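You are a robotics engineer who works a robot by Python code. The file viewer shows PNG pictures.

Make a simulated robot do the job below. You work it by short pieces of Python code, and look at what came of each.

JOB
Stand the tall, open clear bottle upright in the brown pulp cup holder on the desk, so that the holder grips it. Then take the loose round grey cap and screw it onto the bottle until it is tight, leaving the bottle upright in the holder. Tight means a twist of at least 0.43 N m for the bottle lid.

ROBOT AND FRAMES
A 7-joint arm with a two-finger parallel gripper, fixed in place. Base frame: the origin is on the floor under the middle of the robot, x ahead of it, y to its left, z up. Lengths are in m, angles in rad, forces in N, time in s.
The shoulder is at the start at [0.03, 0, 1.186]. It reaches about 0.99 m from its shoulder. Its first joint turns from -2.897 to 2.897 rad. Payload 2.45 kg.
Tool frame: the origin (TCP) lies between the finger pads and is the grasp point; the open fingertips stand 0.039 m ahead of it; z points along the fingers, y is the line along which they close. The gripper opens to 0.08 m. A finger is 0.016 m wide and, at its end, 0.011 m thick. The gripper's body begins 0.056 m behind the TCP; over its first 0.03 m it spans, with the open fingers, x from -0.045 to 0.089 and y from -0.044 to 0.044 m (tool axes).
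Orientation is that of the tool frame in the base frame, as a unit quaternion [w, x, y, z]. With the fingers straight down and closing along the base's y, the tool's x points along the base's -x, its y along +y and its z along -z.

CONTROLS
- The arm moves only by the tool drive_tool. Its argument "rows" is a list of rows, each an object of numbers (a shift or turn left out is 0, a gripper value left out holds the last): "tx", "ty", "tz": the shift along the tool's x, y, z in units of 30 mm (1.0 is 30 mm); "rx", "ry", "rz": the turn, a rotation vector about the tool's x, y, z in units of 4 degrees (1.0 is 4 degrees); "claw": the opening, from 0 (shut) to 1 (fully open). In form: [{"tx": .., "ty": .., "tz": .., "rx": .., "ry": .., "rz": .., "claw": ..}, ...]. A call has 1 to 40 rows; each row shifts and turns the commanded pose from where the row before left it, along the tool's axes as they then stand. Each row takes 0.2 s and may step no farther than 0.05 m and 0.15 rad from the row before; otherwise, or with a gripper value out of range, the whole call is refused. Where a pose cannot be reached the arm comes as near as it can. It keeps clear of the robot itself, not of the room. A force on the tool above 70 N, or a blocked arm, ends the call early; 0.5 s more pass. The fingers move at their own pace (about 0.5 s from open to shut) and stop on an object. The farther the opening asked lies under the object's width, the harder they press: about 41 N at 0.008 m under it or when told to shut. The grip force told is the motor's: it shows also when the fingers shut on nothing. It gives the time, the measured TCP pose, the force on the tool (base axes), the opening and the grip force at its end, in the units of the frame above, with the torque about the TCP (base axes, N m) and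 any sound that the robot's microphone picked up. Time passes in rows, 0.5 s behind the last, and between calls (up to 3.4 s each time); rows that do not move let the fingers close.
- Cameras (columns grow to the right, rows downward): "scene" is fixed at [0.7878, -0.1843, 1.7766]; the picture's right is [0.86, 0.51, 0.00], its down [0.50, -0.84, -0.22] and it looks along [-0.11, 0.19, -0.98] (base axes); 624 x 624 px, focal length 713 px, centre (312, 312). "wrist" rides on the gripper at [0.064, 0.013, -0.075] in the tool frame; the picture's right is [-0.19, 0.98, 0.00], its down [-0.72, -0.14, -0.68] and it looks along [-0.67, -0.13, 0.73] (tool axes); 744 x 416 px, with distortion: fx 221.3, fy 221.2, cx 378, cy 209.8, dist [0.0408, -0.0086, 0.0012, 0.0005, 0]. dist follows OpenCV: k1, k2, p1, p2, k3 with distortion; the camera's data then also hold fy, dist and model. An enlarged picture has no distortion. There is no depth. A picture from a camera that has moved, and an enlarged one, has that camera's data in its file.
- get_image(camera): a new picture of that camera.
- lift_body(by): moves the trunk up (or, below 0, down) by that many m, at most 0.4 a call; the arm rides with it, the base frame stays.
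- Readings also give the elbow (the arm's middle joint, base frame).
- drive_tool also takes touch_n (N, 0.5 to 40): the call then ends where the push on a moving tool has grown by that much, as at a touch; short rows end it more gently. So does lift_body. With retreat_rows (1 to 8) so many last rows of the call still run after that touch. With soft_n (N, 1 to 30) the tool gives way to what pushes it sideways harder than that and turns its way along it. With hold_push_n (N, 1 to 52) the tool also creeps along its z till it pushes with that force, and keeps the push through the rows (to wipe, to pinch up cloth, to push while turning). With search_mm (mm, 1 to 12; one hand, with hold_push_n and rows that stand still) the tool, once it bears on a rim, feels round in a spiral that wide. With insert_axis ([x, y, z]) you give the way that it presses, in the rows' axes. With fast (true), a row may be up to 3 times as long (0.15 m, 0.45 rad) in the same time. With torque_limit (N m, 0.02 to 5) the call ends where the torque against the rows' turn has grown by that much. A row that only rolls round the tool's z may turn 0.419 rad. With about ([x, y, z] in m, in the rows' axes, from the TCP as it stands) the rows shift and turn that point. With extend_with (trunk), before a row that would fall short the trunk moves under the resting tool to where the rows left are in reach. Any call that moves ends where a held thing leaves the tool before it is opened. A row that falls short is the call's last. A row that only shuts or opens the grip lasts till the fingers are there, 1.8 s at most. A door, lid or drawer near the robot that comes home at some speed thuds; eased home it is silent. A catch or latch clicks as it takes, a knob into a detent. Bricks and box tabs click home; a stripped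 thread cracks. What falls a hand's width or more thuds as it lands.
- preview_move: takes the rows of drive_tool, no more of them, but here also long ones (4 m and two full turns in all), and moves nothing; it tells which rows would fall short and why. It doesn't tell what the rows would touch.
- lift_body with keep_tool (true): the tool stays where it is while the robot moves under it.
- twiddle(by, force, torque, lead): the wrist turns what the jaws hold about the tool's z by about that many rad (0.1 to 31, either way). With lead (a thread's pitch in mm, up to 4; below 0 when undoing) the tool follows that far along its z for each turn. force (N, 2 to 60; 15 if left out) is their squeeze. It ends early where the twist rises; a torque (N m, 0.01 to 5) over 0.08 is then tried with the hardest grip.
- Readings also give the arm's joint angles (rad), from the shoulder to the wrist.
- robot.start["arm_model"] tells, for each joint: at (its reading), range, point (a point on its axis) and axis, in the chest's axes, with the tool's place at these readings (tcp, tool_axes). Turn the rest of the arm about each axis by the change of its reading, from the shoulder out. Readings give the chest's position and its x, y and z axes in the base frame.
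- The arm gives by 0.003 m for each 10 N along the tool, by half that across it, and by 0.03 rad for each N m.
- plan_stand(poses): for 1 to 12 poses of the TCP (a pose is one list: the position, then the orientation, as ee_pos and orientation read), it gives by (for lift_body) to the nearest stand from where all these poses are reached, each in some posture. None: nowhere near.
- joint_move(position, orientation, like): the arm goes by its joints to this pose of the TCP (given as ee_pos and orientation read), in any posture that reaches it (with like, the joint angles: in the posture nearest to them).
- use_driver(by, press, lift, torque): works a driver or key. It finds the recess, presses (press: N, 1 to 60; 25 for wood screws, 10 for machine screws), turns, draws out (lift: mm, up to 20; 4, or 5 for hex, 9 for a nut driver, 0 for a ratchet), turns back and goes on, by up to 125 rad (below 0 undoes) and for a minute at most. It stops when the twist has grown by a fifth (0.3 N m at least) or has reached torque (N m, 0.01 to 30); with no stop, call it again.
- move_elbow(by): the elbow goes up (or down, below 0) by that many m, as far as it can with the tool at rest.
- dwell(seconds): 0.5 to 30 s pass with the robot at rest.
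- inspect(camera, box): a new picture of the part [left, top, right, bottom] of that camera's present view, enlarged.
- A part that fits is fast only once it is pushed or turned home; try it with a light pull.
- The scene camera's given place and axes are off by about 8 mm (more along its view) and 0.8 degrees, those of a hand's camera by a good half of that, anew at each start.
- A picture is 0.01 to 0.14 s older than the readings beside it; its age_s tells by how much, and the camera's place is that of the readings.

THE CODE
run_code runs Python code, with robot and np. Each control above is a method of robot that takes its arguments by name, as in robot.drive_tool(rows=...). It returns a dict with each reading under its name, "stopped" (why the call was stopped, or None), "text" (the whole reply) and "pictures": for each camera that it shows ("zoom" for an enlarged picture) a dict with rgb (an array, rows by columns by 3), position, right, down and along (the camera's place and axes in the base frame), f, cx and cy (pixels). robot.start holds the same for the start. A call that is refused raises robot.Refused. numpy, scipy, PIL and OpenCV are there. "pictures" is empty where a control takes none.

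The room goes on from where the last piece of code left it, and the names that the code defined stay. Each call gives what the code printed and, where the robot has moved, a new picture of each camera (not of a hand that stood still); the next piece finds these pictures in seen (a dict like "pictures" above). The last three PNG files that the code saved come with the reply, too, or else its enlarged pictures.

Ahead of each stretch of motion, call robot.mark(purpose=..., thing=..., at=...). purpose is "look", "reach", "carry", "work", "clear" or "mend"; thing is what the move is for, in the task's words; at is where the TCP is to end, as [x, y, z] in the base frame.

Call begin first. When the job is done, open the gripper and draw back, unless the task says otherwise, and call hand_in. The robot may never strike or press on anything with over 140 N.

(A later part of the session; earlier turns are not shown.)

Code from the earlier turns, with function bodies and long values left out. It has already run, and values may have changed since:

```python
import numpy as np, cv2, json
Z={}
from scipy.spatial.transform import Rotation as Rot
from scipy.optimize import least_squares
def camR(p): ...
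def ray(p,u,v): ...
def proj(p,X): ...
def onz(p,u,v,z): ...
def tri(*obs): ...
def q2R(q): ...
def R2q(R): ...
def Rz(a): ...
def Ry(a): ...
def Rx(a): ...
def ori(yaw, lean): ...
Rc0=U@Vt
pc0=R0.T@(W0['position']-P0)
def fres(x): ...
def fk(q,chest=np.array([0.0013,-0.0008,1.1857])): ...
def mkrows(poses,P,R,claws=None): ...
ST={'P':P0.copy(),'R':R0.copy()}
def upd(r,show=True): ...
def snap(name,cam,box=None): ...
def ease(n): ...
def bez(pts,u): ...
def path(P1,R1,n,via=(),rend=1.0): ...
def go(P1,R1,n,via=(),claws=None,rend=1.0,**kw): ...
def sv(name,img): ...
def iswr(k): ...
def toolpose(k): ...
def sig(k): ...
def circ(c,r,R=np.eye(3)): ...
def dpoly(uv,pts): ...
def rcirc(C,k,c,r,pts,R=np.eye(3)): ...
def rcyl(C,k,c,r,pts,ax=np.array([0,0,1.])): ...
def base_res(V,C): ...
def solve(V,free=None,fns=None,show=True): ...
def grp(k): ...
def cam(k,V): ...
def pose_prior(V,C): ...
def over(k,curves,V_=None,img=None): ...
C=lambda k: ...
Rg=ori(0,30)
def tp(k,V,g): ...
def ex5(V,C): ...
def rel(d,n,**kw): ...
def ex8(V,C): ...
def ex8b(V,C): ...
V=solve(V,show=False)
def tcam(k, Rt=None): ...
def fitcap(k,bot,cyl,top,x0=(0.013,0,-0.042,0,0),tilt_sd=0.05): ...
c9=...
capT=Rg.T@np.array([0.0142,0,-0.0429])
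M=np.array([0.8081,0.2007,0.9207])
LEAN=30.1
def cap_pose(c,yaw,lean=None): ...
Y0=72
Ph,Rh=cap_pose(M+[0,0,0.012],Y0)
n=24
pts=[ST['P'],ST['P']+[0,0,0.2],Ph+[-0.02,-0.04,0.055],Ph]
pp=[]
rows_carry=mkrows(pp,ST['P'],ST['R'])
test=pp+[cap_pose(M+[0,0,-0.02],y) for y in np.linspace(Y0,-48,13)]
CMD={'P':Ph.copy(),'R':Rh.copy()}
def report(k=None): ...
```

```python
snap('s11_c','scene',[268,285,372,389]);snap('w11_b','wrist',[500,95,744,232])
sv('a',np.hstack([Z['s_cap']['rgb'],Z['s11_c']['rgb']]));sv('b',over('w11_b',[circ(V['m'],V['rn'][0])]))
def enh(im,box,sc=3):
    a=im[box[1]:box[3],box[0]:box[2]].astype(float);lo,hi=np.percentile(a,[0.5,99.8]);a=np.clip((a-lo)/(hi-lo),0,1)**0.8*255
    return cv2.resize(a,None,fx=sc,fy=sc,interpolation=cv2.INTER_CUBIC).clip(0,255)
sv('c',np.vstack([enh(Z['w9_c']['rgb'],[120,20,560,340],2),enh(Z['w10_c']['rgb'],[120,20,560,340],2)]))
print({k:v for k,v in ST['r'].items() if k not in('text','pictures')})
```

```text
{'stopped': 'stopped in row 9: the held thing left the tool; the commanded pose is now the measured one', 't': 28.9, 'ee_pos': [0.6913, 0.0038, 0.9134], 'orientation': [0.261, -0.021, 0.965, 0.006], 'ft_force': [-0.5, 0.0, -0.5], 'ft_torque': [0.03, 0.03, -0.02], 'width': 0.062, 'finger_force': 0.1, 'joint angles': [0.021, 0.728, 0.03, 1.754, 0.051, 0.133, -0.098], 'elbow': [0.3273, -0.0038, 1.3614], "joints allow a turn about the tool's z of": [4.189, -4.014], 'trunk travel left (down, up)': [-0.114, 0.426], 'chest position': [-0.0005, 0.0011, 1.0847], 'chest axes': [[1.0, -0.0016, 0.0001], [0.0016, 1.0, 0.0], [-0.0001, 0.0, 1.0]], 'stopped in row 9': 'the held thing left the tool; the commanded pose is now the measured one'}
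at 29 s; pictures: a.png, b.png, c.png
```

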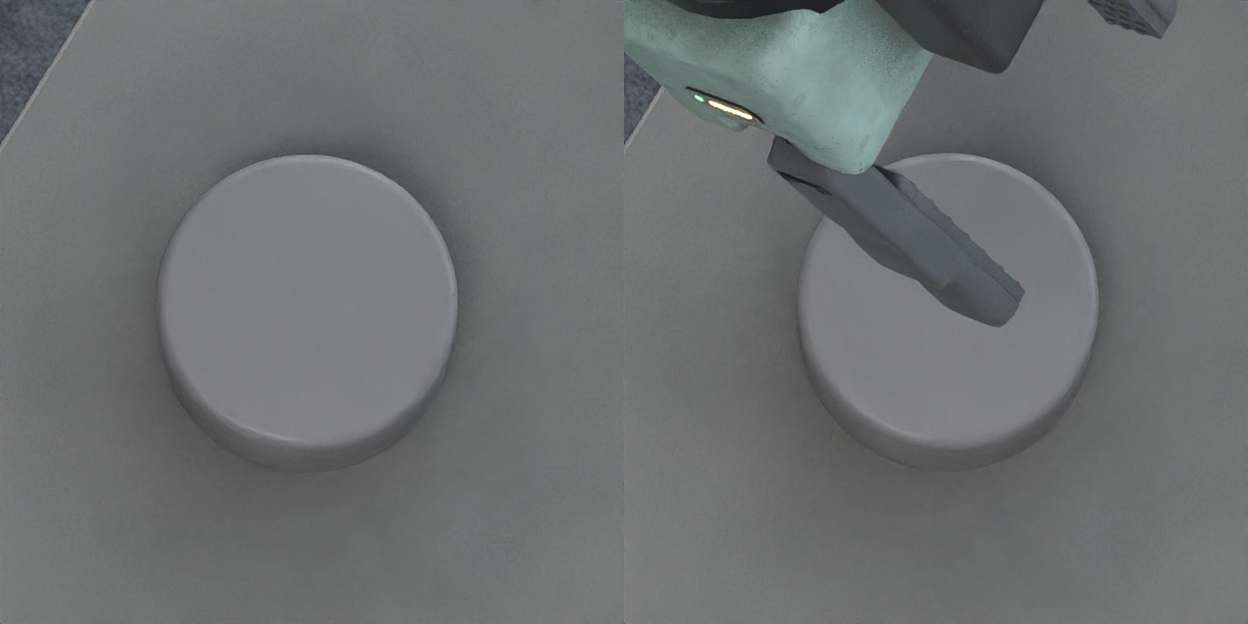

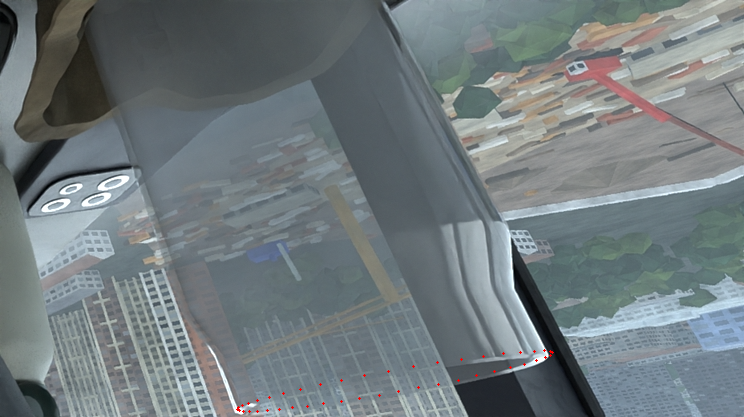

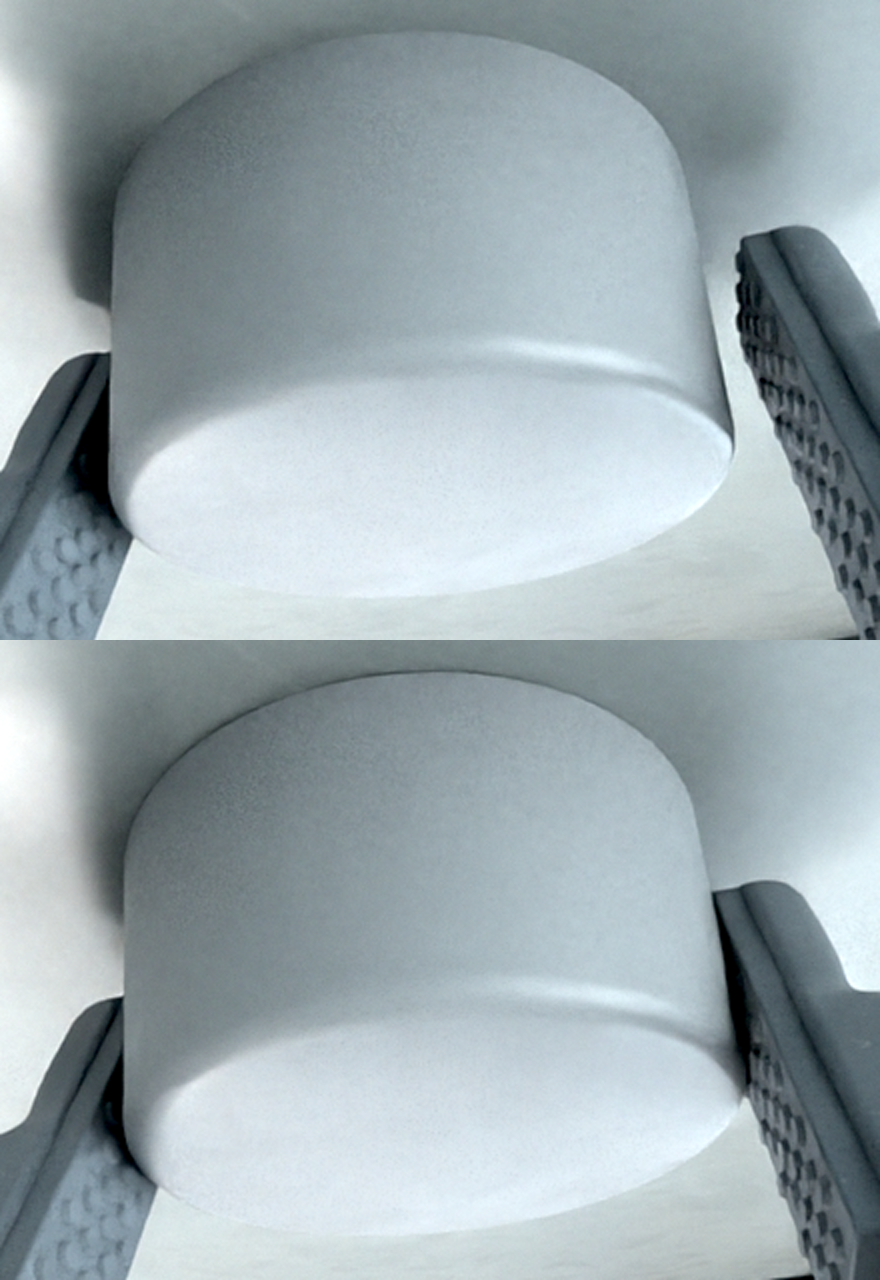

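```python
c2=np.array([0.6944,-0.0181,0.7495])
Pc2=c2+[-0.0095,0,0.0412]
ST['P']=np.array([0.692,0.004,0.9135]);ST['R']=ori(2.48,30.3)
robot.mark(purpose='mend',thing='grey cap, grip it again after it slipped',at=Pc2.tolist())
Pp=Pc2+[-0.008,0,0.04]
go(Pp,Rg,7,claws=[1.0]*7)
snap('w12_c','wrist',[215,10,560,203]);print(toolpose('w12_c')[0],Pp)
```

```text
t: 30.8
ee_pos: [0.6777, -0.0169, 0.8305]
orientation: [0.261, -0.002, 0.965, 0.002]
ft_force: [0.9, 0.2, -0.3]
ft_torque: [-0.02, 0.01, 0.0]
width: 0.08
finger_force: 0.1
joint angles: [0.061, 0.864, 0.037, 1.789, 0.049, -0.037, -0.099]
elbow: [0.364, -0.019, 1.32]
joints allow a turn about the tool's z of: [5.411, -5.236]
trunk travel left (down, up): [-0.114, 0.426]
chest position: [0.0011, 0.0, 1.0853]
chest axes: [[1.0, -0.0002, -0.0004], [0.0002, 1.0, -0.0001], [0.0004, 0.0001, 1.0]]
err [ 0.0008  0.0012 -0.0002] [ 0.1621 -0.2689  0.2808]
[ 0.6782 -0.0177  0.8311] [ 0.6769 -0.0181  0.8307]
at 31 s; pictures: scene, wrist, 117_zoom.png
```

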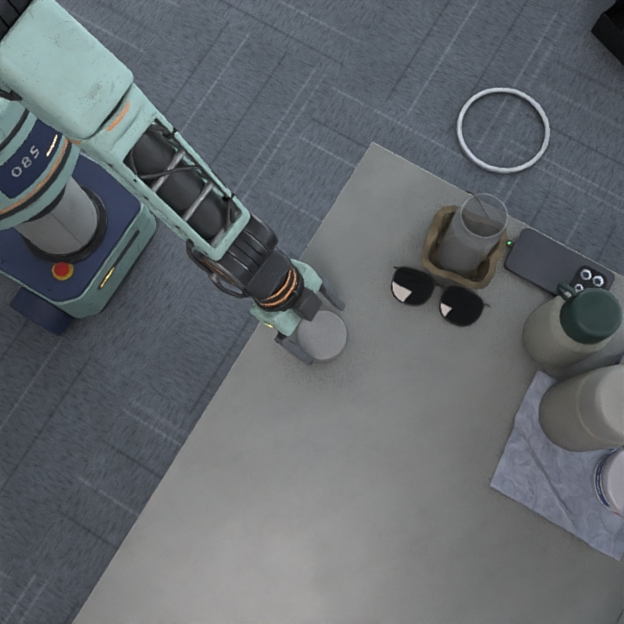

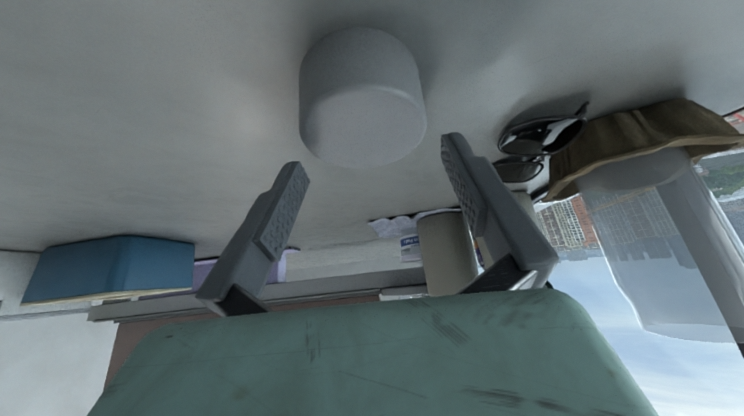

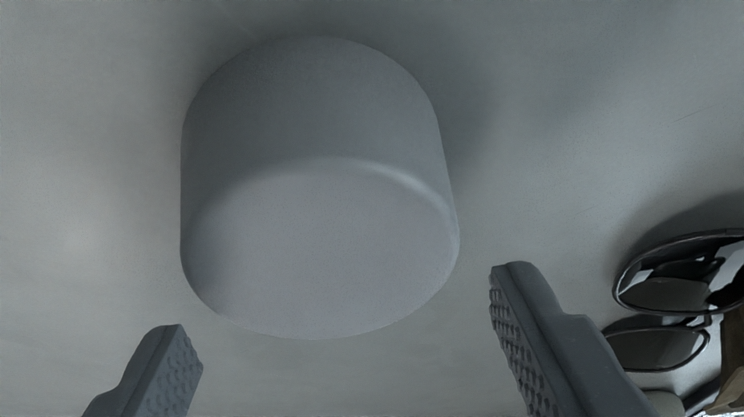

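```python
c12=fitcap('w12_c',[(184,122),(205,82),(245,50),(310,36),(360,44),(405,69),(432,105)],[(181,160),(180,230),(444,160),(457,225)],[(200,298),(250,329),(315,339),(380,328),(430,299)],x0=(0.017,0,-0.08,0,0),tilt_sd=0.005)
Rn=ori(0.28,30.27);d=Rn@Rg.T@c12[:3];print(d)
delta=d+[-0.0095,0,0.0412];print(delta)
ST['P']=Pc2-delta;ST['R']=ori(0.2,30.2)
r=go(Pc2,Rg,7,via=[Pc2+[-0.002,0,0.03]],touch_n=5)
snap('w13_c','wrist',[215,70,560,263]);print(toolpose('w13_c')[0],Pc2)
if not r['stopped']:
    upd(robot.drive_tool(rows=[{'claw':0.0},{},{},{}]))
    snap('w14_c','wrist',[215,70,560,263]);print(toolpose('w14_c')[0]);snap('s14_c','scene',[255,275,375,395])
```

```text
cap bottom [ 0.0164 -0.0017 -0.0816] tilt deg [ 0.0717 -0.0197] res [ 0.3 -0.1 -0.1  0.1  0.7 -0.2 -0.3  0.2  0.3 -0.2 -0.2 -0.5 -0.4 -0.1 -0.3  0.   0.4  0.3]
[ 0.0168 -0.0016 -0.0815]
[ 0.0073 -0.0016 -0.0403]
t: 33.3
ee_pos: [0.6844, -0.0184, 0.7921]
orientation: [0.26, 0.001, 0.966, 0.0]
ft_force: [-0.1, -0.6, 0.3]
ft_torque: [-0.03, -0.03, 0.0]
width: 0.08
finger_force: 0.0
joint angles: [0.056, 0.955, 0.033, 1.735, 0.051, -0.075, -0.094]
elbow: [0.3834, -0.0194, 1.2876]
joints allow a turn about the tool's z of: [5.236, -5.236]
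trunk travel left (down, up): [-0.114, 0.426]
chest position: [0.001, -0.0001, 1.0853]
chest axes: [[1.0, -0.0002, -0.0003], [0.0002, 1.0, 0.0], [0.0003, 0.0, 1.0]]
err [-0.0005 -0.0003  0.0014] [ 0.0296 -0.1285 -0.1106]
[ 0.6864 -0.0189  0.7914] [ 0.6849 -0.0181  0.7907]
t: 34.6
ee_pos: [0.6849, -0.0183, 0.7922]
orientation: [0.257, 0.001, 0.966, 0.0]
ft_force: [-0.7, 0.0, 0.9]
mean force: [-0.04, -0.1, 0.29]
ft_torque: [0.05, 0.0, -0.04]
width: 0.0726
finger_force: 40.4
joint angles: [0.056, 0.955, 0.031, 1.731, 0.052, -0.068, -0.094]
elbow: [0.3829, -0.0172, 1.286]
joints allow a turn about the tool's z of: [5.236, -5.236]
trunk travel left (down, up): [-0.114, 0.426]
chest position: [0.001, 0.0, 1.0853]
chest axes: [[1.0, -0.0002, -0.0003], [0.0002, 1.0, 0.0], [0.0003, 0.0, 1.0]]
[ 0.6851 -0.0185  0.7911]
at 35 s; pictures: scene, wrist, 120_zoom.png, 122_zoom.png, 123_zoom.png
```

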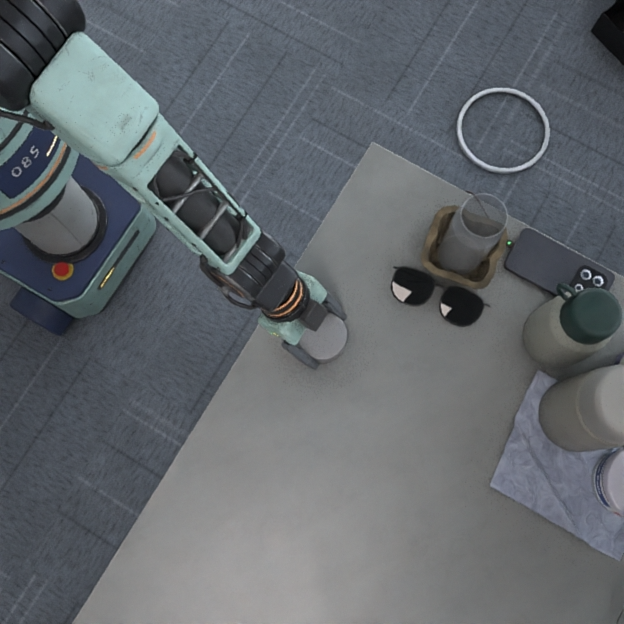

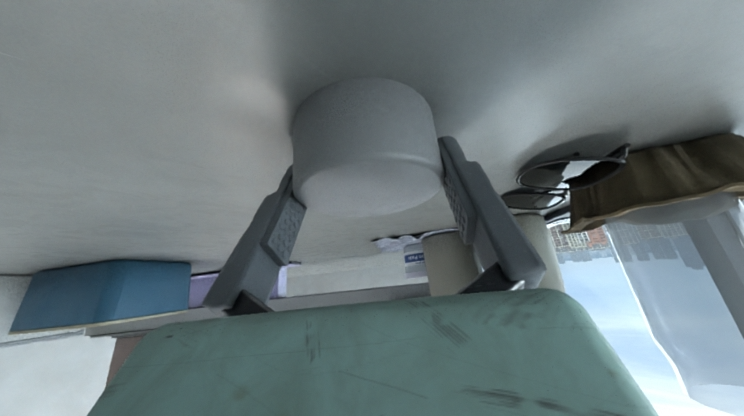

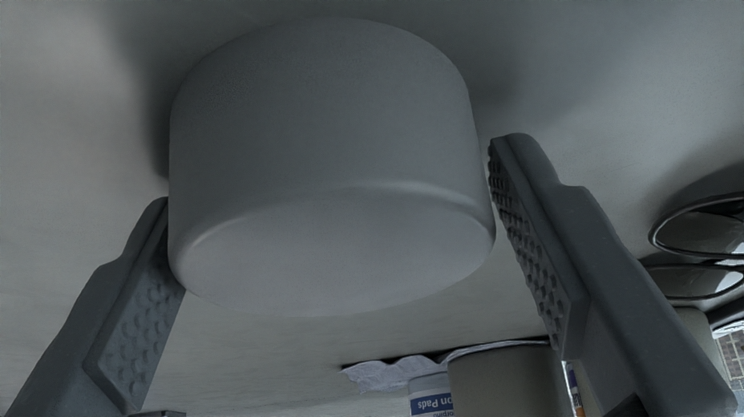

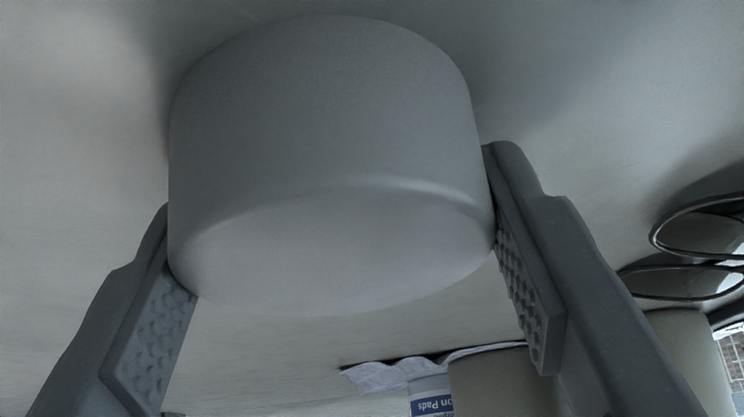

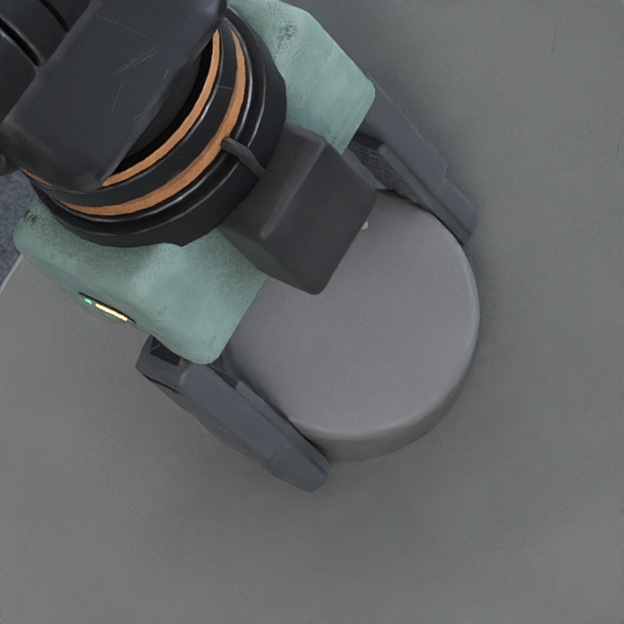

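```python
ST['P']=np.array([0.6851,-0.0184,0.7915]);ST['R']=Rg.copy()
robot.mark(purpose='carry',thing='grey cap onto the bottle',at=[0.805,0.192,0.945])
go(ST['P']+[0,0,0.02],Rg,6)
snap('w15_c','wrist',[215,70,560,263]);print(toolpose('w15_c')[0])
```

```text
t: 36.5
ee_pos: [0.6849, -0.0157, 0.8115]
orientation: [0.257, 0.001, 0.966, -0.001]
ft_force: [1.0, 0.3, -0.5]
ft_torque: [0.01, -0.02, -0.05]
width: 0.0726
finger_force: 41.2
joint angles: [0.051, 0.915, 0.026, 1.747, 0.054, -0.042, -0.091]
elbow: [0.3743, -0.0145, 1.3033]
joints allow a turn about the tool's z of: [5.411, -5.236]
trunk travel left (down, up): [-0.114, 0.426]
chest position: [0.0012, -0.0001, 1.0853]
chest axes: [[1.0, 0.0, -0.0004], [0.0, 1.0, 0.0], [0.0004, 0.0, 1.0]]
err [-0.0002  0.0027  0.    ] [-0.0811  0.2036 -0.1404]
[ 0.6859 -0.0171  0.8114]
at 37 s; pictures: scene, wrist, 126_zoom.png
```

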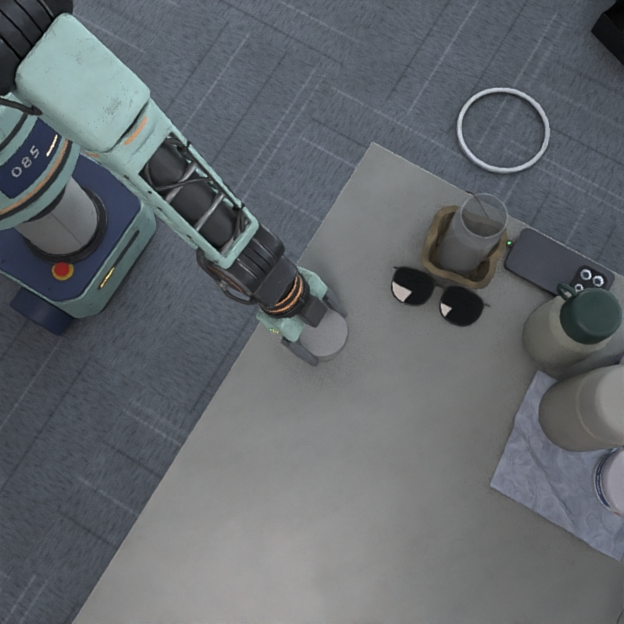

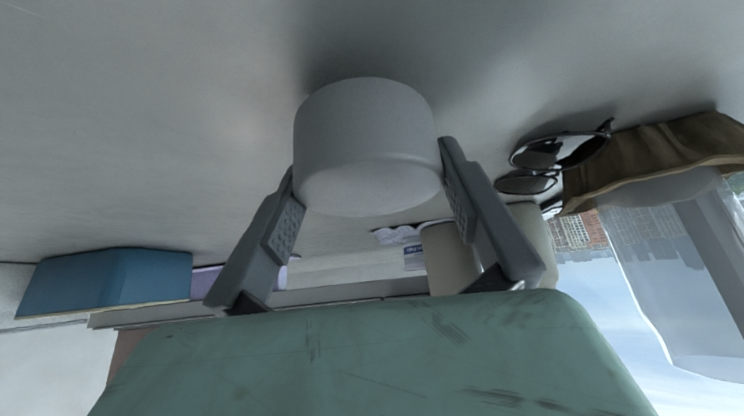

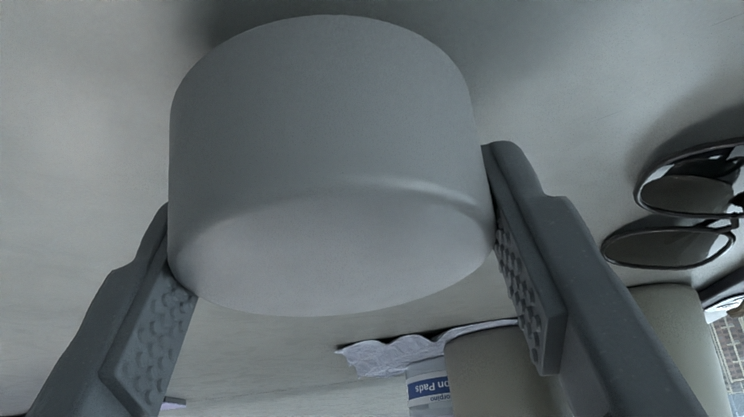

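```python
c15=fitcap('w15_c',[(172,103),(192,68),(235,36),(285,19),(330,14),(385,22),(430,41),(462,76)],[(169,150),(168,240),(477,135),(493,210)],[(215,301),(262,313),(316,316),(386,308),(446,288),(480,265)],tilt_sd=0.005)
capT=Rg.T@np.array([c15[0],0,c15[2]]);LEAN=30.0
ST['P']=np.array([0.6853,-0.0171,0.8115]);ST['R']=Rg.copy()
Ph,Rh=cap_pose(M+[0,0,0.012],Y0)
n=26;pts=[ST['P'],ST['P']+[0,0,0.17],Ph+[-0.02,-0.04,0.055],Ph]
pp=[]
for i,u in enumerate(ease(n)):
    w=np.clip(((i+1)/n-0.25)/0.70,0,1);w=0.5-0.5*np.cos(np.pi*w)
    pp.append((bez(pts,u),ori(Y0*w,LEAN)))
robot.mark(purpose='carry',thing='grey cap onto the bottle',at=(Ph-[0,0,0.03]).tolist())
upd(robot.drive_tool(rows=mkrows(pp,ST['P'],ST['R'])))
CMD={'P':Ph.copy(),'R':Rh.copy()}
snap('w16_c','wrist',[180,0,580,224]);snap('s16_h','scene',[414,140,558,284]);report('w16_c')
```

```text
cap bottom [ 0.0087 -0.0002 -0.0421] tilt deg [ 0.0569 -0.1644] res [ 0.2 -0.6  0.2 -0.2 -0.   0.1  0.5 -0.1  0.3 -0.4  0.2 -0.4 -0.4 -0.2 -1.2  0.   0.7  1.   0.4 -0.2]
t: 42.1
ee_pos: [0.8063, 0.1923, 0.9743]
orientation: [0.208, -0.566, 0.783, 0.153]
ft_force: [0.2, 0.1, -0.5]
ft_torque: [-0.02, 0.02, 0.0]
width: 0.0726
finger_force: 41.5
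joint angles: [0.084, 1.176, 0.621, 0.768, -0.11, 1.038, -1.091]
elbow: [0.4186, -0.0111, 1.2099]
joints allow a turn about the tool's z of: [4.363, -2.094]
trunk travel left (down, up): [-0.114, 0.426]
chest position: [0.0012, 0.0, 1.0853]
chest axes: [[1.0, -0.0002, -0.0005], [0.0002, 1.0, -0.0001], [0.0005, 0.0001, 1.0]]
read cap bottom [0.8088 0.2005 0.9322] axis tilt deg (x,y) [ 0.25 -0.  ] yaw 71.79
pic cap bottom [0.8087 0.2013 0.9327] axis tilt deg (x,y) [ 0.32 -0.08] yaw 71.77
cmd cap bottom [0.8081 0.2007 0.9327] axis tilt deg (x,y) [-0.  0.] yaw 72.0
at 42 s; pictures: scene, wrist, 129_zoom.png, 130_zoom.png
```

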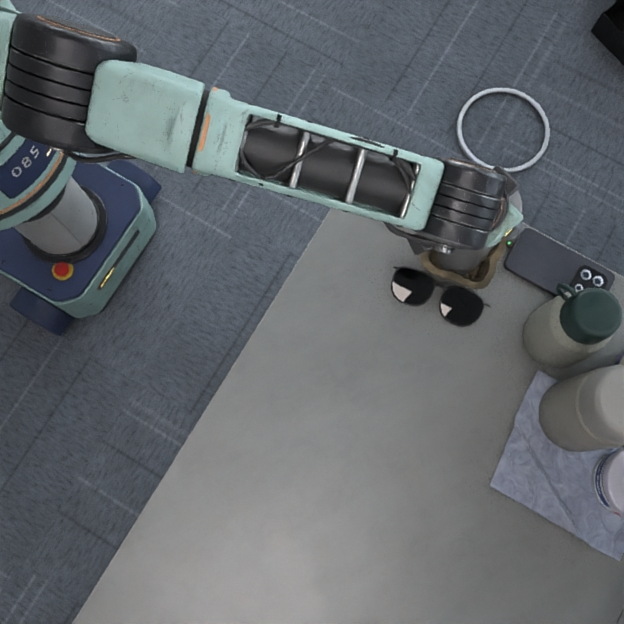

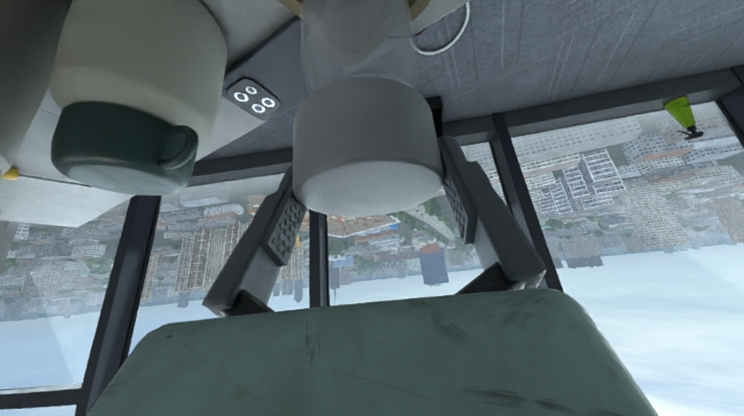

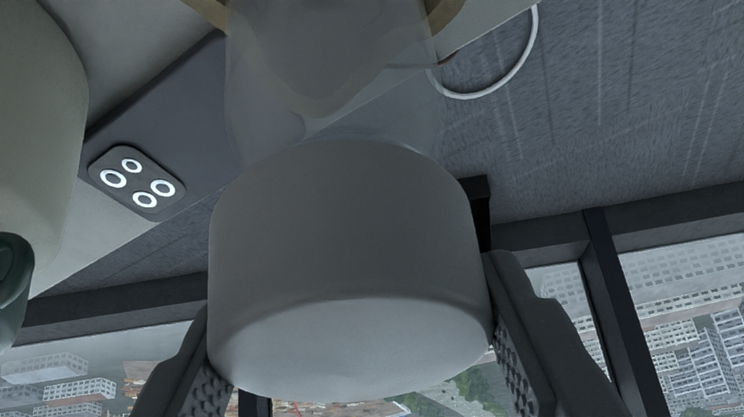

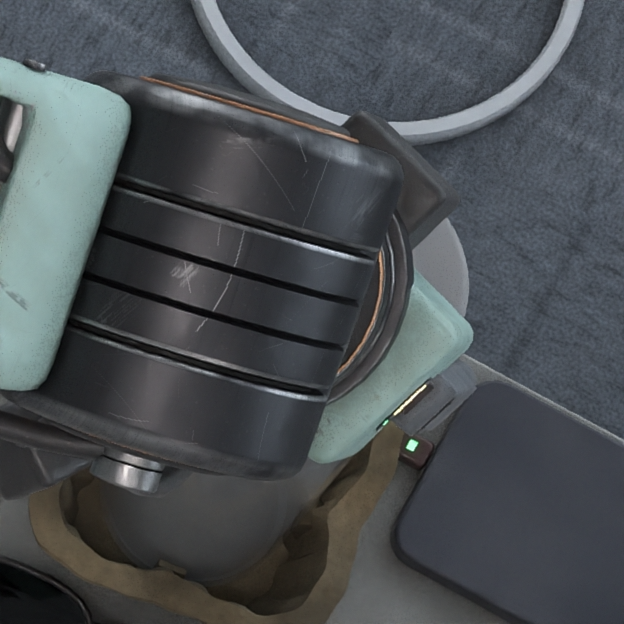

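```python
snap('w16_n','wrist',[270,10,450,111])
P16,R16=toolpose('w16_n');cb=P16+R16@capT
cs=[circ(M,V['rn'][0]),circ(M-[0,0,0.035],0.0344),circ(M-[0,0,0.06],0.0344),circ(M-[0,0,0.09],0.0344),circ(cb,V['rc'][0]),np.array([V['lA'],V['lB'],V['lC']])]
e=enh(Z['w16_n']['rgb'],[0,0,744,417],1).astype(np.uint8)
g=cv2.cvtColor(Z['w16_n']['rgb'],cv2.COLOR_RGB2LAB);g[...,0]=cv2.createCLAHE(4,(4,3)).apply(g[...,0]);e=cv2.cvtColor(g,cv2.COLOR_LAB2RGB)
sv('a',np.vstack([e,over('w16_n',cs,img=e.copy())]));sv('b',over('w16_c',cs))
```

```text
at 42 s; pictures: a.png, b.png
```

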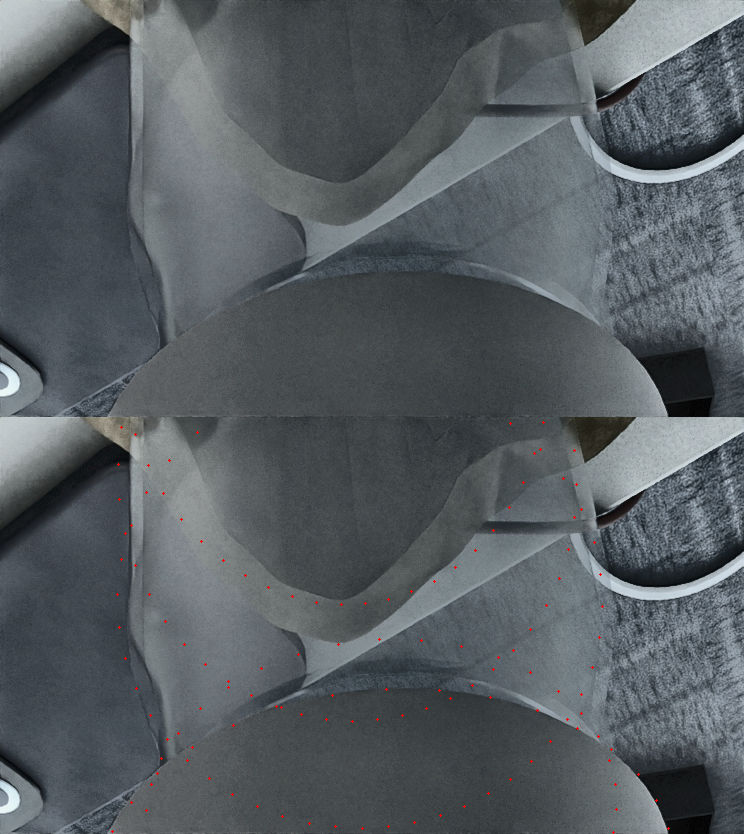

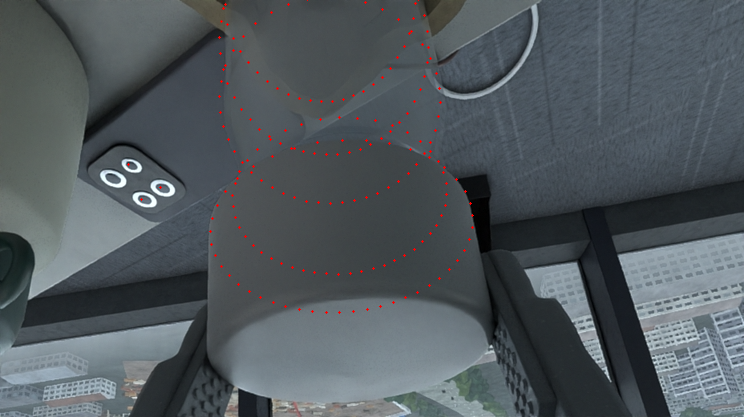

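```python
def fitbottle(k,cyl,rim,Rt,zprior,zsd=0.001,neck=()):
    Cc=lambda kk:tcam(kk,Rt)
    def res(x):
        o=[[(x[2]-zprior)/zsd],rcyl(Cc,k,x,0.0342,cyl)]
        if len(rim):o.append(rcirc(Cc,k,x,V['rn'][0],rim))
        if len(neck):o.append(rcyl(Cc,k,x,V['rn'][0],neck))
        return np.concatenate(o)
    f=least_squares(res,np.r_[(Rt@capT)[:2],zprior],x_scale=0.001);print('mouth rel TCP',f.x,np.round(f.fun,1));return f.x
m16=fitbottle('w16_n',[(131,60),(129,150),(128,210),(578,20),(597,110),(611,190)],[(470,261),(540,282),(590,311),(300,273)],R16,M[2]-0.9746)
print('mouth - cap bottom',m16-R16@capT, 'mouth abs',m16+(P16+ST['P'])/2)
```

```text
mouth rel TCP [ 0.0011  0.0091 -0.0509] [ 3.  -0.1  0.8  1.3  0.3  0.1 -1.4 -1.7 -0.1  3.1 -0.6]
mouth - cap bottom [-0.0014  0.0008 -0.0088] mouth abs [0.8074 0.2018 0.9237]
at 42 s; pictures: none, as the robot has not moved
```

```python
CMD['R']=Rz(np.radians(-0.2))@Ry(np.radians(0.22))@Rh
c_now=np.array([0.8087,0.2009,0.9325]);CMD['P']=c_now-CMD['R']@capT
AX=c_now[:2]+[-0.0014,0.0006]
def drive(poses,claws=None,**kw):
    rows=mkrows(poses,CMD['P'],CMD['R'],claws);r=upd(robot.drive_tool(rows=rows,**kw))
    if r['stopped']: CMD['P'],CMD['R']=ST['P'].copy(),ST['R'].copy()
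    else: CMD['P'],CMD['R']=np.array(poses[-1][0]),poses[-1][1]
    return r
zs=np.arange(0.9305,0.888,-0.002)
ps=[cap_pose(np.r_[AX,z],Y0) for z in zs]
r=drive(ps,touch_n=3)
snap('w17_c','wrist',[180,0,580,224]);snap('s17_h','scene',[414,175,538,299]);report('w17_c')
```

```text
t: 44.1
ee_pos: [0.8047, 0.1918, 0.9636]
orientation: [0.212, -0.568, 0.78, 0.154]
ft_force: [0.1, -0.9, 0.0]
ft_torque: [0.02, 0.03, -0.01]
width: 0.0726
finger_force: 40.6
joint angles: [0.094, 1.183, 0.625, 0.794, -0.11, 1.009, -1.11]
elbow: [0.4189, -0.0131, 1.2096]
joints allow a turn about the tool's z of: [4.363, -2.094]
trunk travel left (down, up): [-0.114, 0.426]
chest position: [0.0011, 0.0, 1.0853]
chest axes: [[1.0, -0.0002, -0.0004], [0.0002, 1.0, 0.0], [0.0004, 0.0, 1.0]]
stopped in row 8: the force on the tool changed by as much as was asked; the commanded pose now lies on the row's line, as far along as the tool got
read cap bottom [0.8075 0.2003 0.9215] axis tilt deg (x,y) [-0.15 -0.36] yaw 72.12
pic cap bottom [0.8069 0.2    0.9219] axis tilt deg (x,y) [-0.11 -0.31] yaw 72.3
cmd cap bottom [0.8075 0.2003 0.9215] axis tilt deg (x,y) [-0.15 -0.36] yaw 72.12
at 44 s; pictures: scene, wrist, 134_zoom.png, 135_zoom.png
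```

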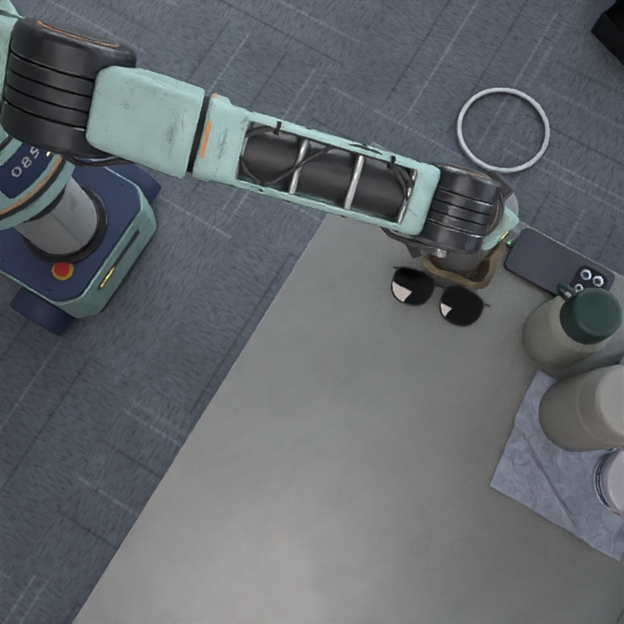

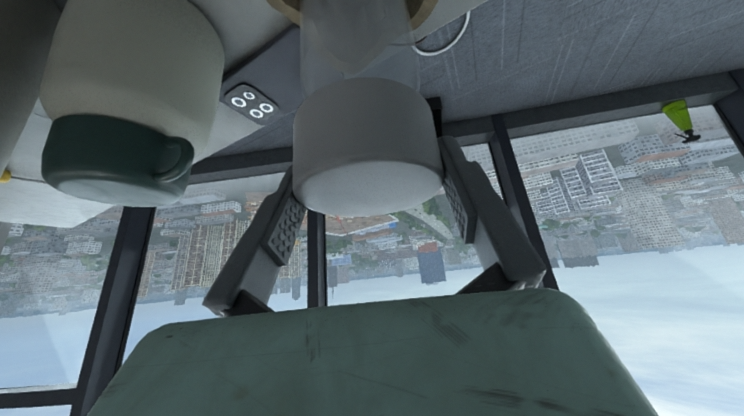

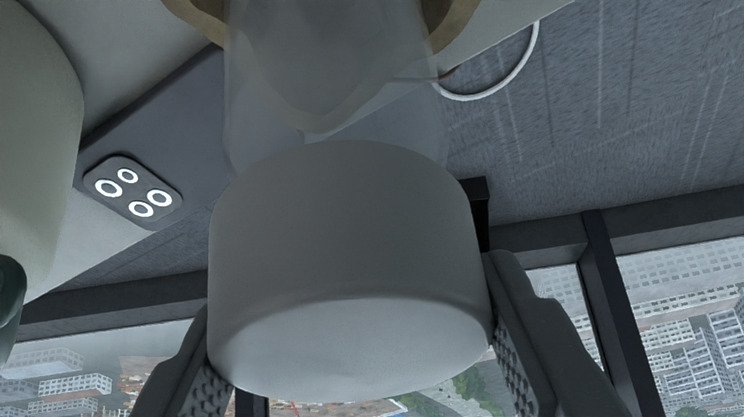

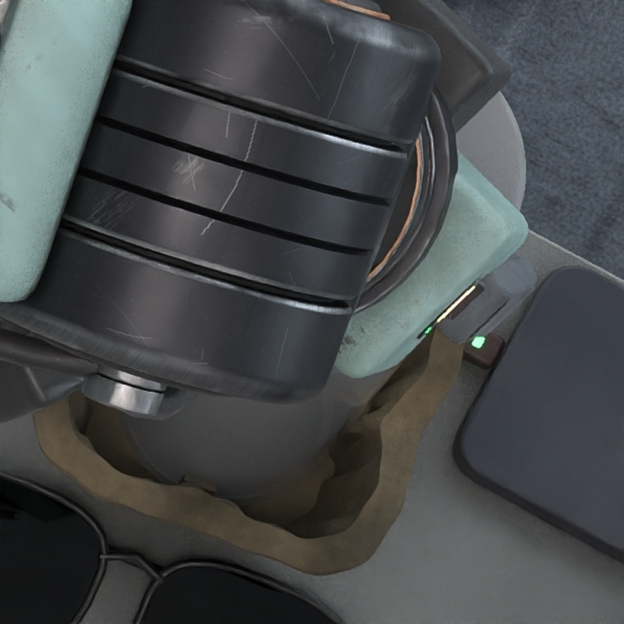

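```python
def clahe(im):
    g=cv2.cvtColor(im,cv2.COLOR_RGB2LAB);g[...,0]=cv2.createCLAHE(4,(4,3)).apply(g[...,0]);return cv2.cvtColor(g,cv2.COLOR_LAB2RGB)
snap('w17_n','wrist',[270,10,450,111])
P17,R17=toolpose('w17_n');cb=P17+R17@capT
cs=[circ(cb,V['rn'][0]),circ(cb-[0,0,0.02],V['rn'][0]),circ(cb-[0,0,0.035],0.0342),circ(cb-[0,0,0.06],0.0342),circ(cb-[0,0,0.09],0.0342),circ(cb,V['rc'][0])]
e=clahe(Z['w17_n']['rgb'])
sv('a',np.vstack([e,over('w17_n',cs,img=e.copy())]))
sv('b',np.hstack([over('s17_h',[circ(cb+[0,0,0.034],0.036)]),over('s8_h',[circ(cb,V['rn'][0])])]))
```

```text
at 44 s; pictures: a.png, b.png
```

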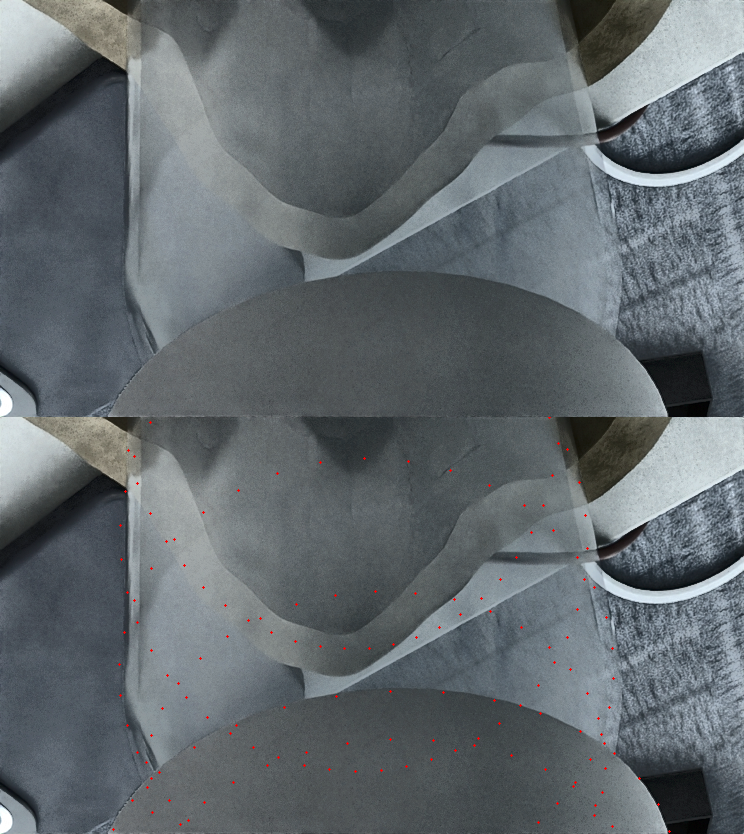

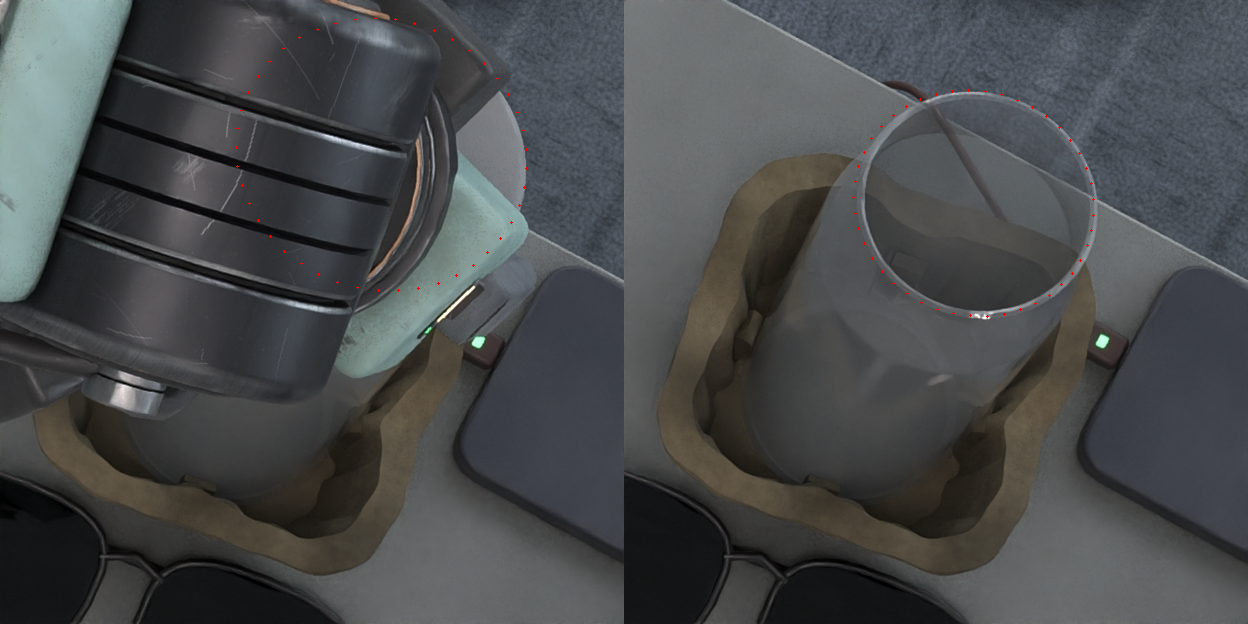

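```python
c_now=np.array([0.8072,0.2001,0.9217]);CMD['R']=ori(Y0,LEAN);CMD['P']=c_now-CMD['R']@capT
AX=c_now[:2]+[-0.0004,0.0015]
zs=np.r_[0.9222,0.9218,0.921,0.920,np.arange(0.9185,0.888,-0.002)]
ps=[cap_pose(np.r_[AX,z],Y0) for z in zs]
r=drive(ps,touch_n=4)
snap('w18_c','wrist',[180,0,580,224]);snap('s18_h','scene',[414,175,538,299]);report('w18_c')
```

```text
t: 46.0
ee_pos: [0.8051, 0.1926, 0.964]
orientation: [0.212, -0.569, 0.779, 0.156]
ft_force: [0.4, 0.4, -1.1]
ft_torque: [-0.02, 0.01, 0.02]
width: 0.0726
finger_force: 40.5
joint angles: [0.091, 1.187, 0.625, 0.785, -0.108, 1.012, -1.11]
elbow: [0.4188, -0.0134, 1.2092]
joints allow a turn about the tool's z of: [4.363, -2.094]
trunk travel left (down, up): [-0.114, 0.426]
chest position: [0.0011, 0.0, 1.0853]
chest axes: [[1.0, -0.0002, -0.0005], [0.0002, 1.0, 0.0], [0.0005, 0.0, 1.0]]
stopped in row 7: the force on the tool changed by as much as was asked; the commanded pose now lies on the row's line, as far along as the tool got
read cap bottom [0.8078 0.2013 0.9219] axis tilt deg (x,y) [-0.06 -0.53] yaw 72.32
pic cap bottom [0.8087 0.2027 0.9219] axis tilt deg (x,y) [-0.02 -0.51] yaw 72.36
cmd cap bottom [0.8078 0.2013 0.9219] axis tilt deg (x,y) [-0.06 -0.53] yaw 72.32
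at 46 s; pictures: scene, wrist, 139_zoom.png, 140_zoom.png
```

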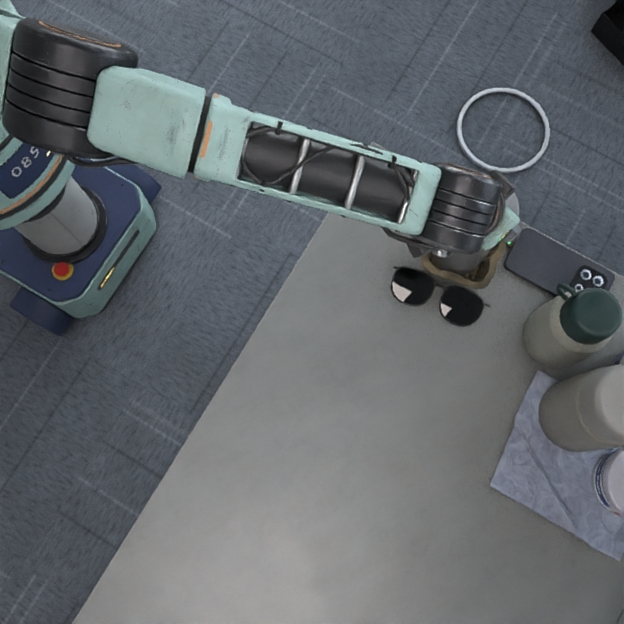

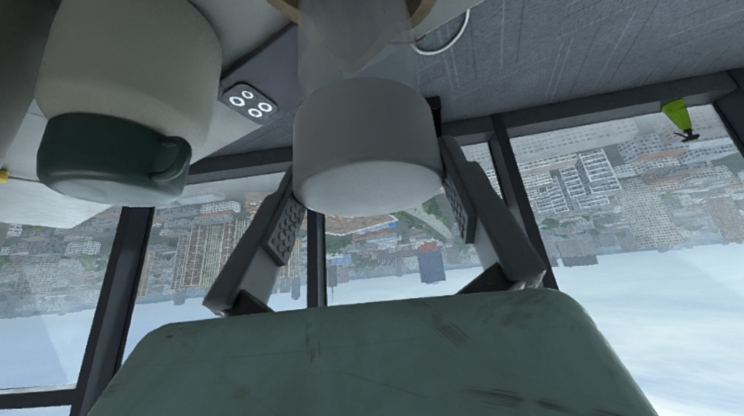

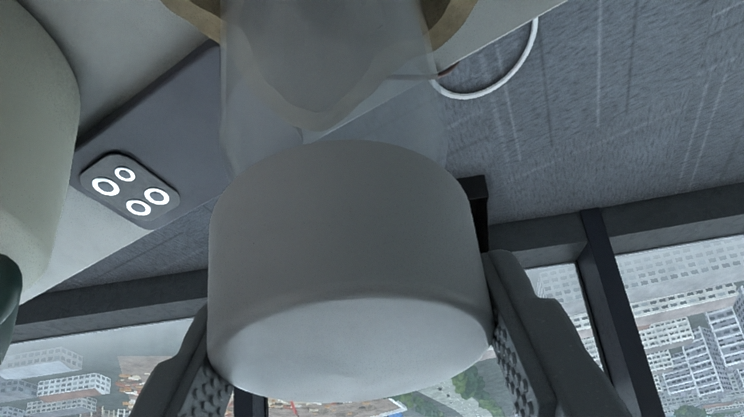

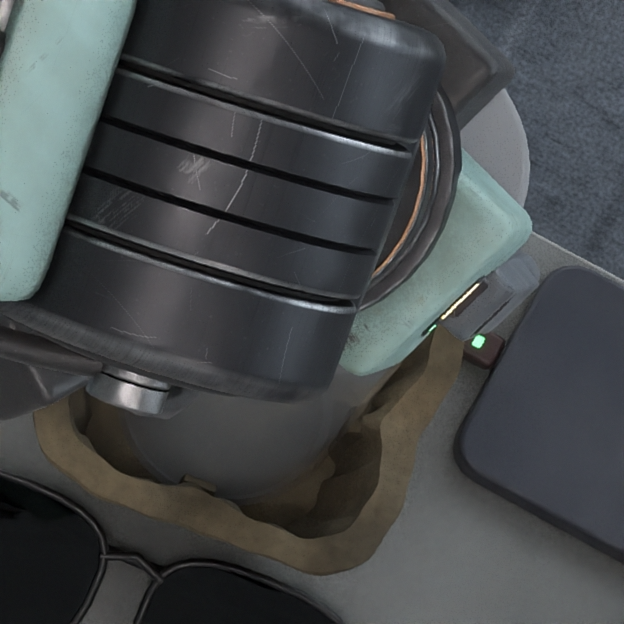

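```python
snap('w18_n','wrist',[270,10,450,111]);snap('s18_e','scene',[445,145,549,249])
P18,R18=toolpose('w18_n');cb=P18+R18@capT
def sil(k,c,r,z0,z1):
    o=C(k)['position'];d=np.array(c[:2])-o[:2];D=np.linalg.norm(d);a=np.arctan2(d[1],d[0]);b=np.arccos(r/D);out=[]
    for sgn in(1,-1):
        t=np.array(c[:2])+r*np.array([np.cos(a+np.pi+sgn*b),np.sin(a+np.pi+sgn*b)]);out.append(np.array([[t[0],t[1],z] for z in np.linspace(z0,z1,15)]))
    return out
cs=sil('w18_n',cb,0.0344,0.80,0.886)+sil('w18_n',cb,0.0309,0.90,0.92)+[circ(cb,V['rc'][0])]
e=clahe(Z['w18_n']['rgb'])
sv('a',np.vstack([e,over('w18_n',cs,img=e.copy())]))
mm=V['m'].copy()
sv('b',enh(over('s18_e',[circ(np.r_[mm[:2],0.9219+0.0344],0.036)]),[280,180,560,460],3))
```

```text
at 46 s; pictures: a.png, b.png
```

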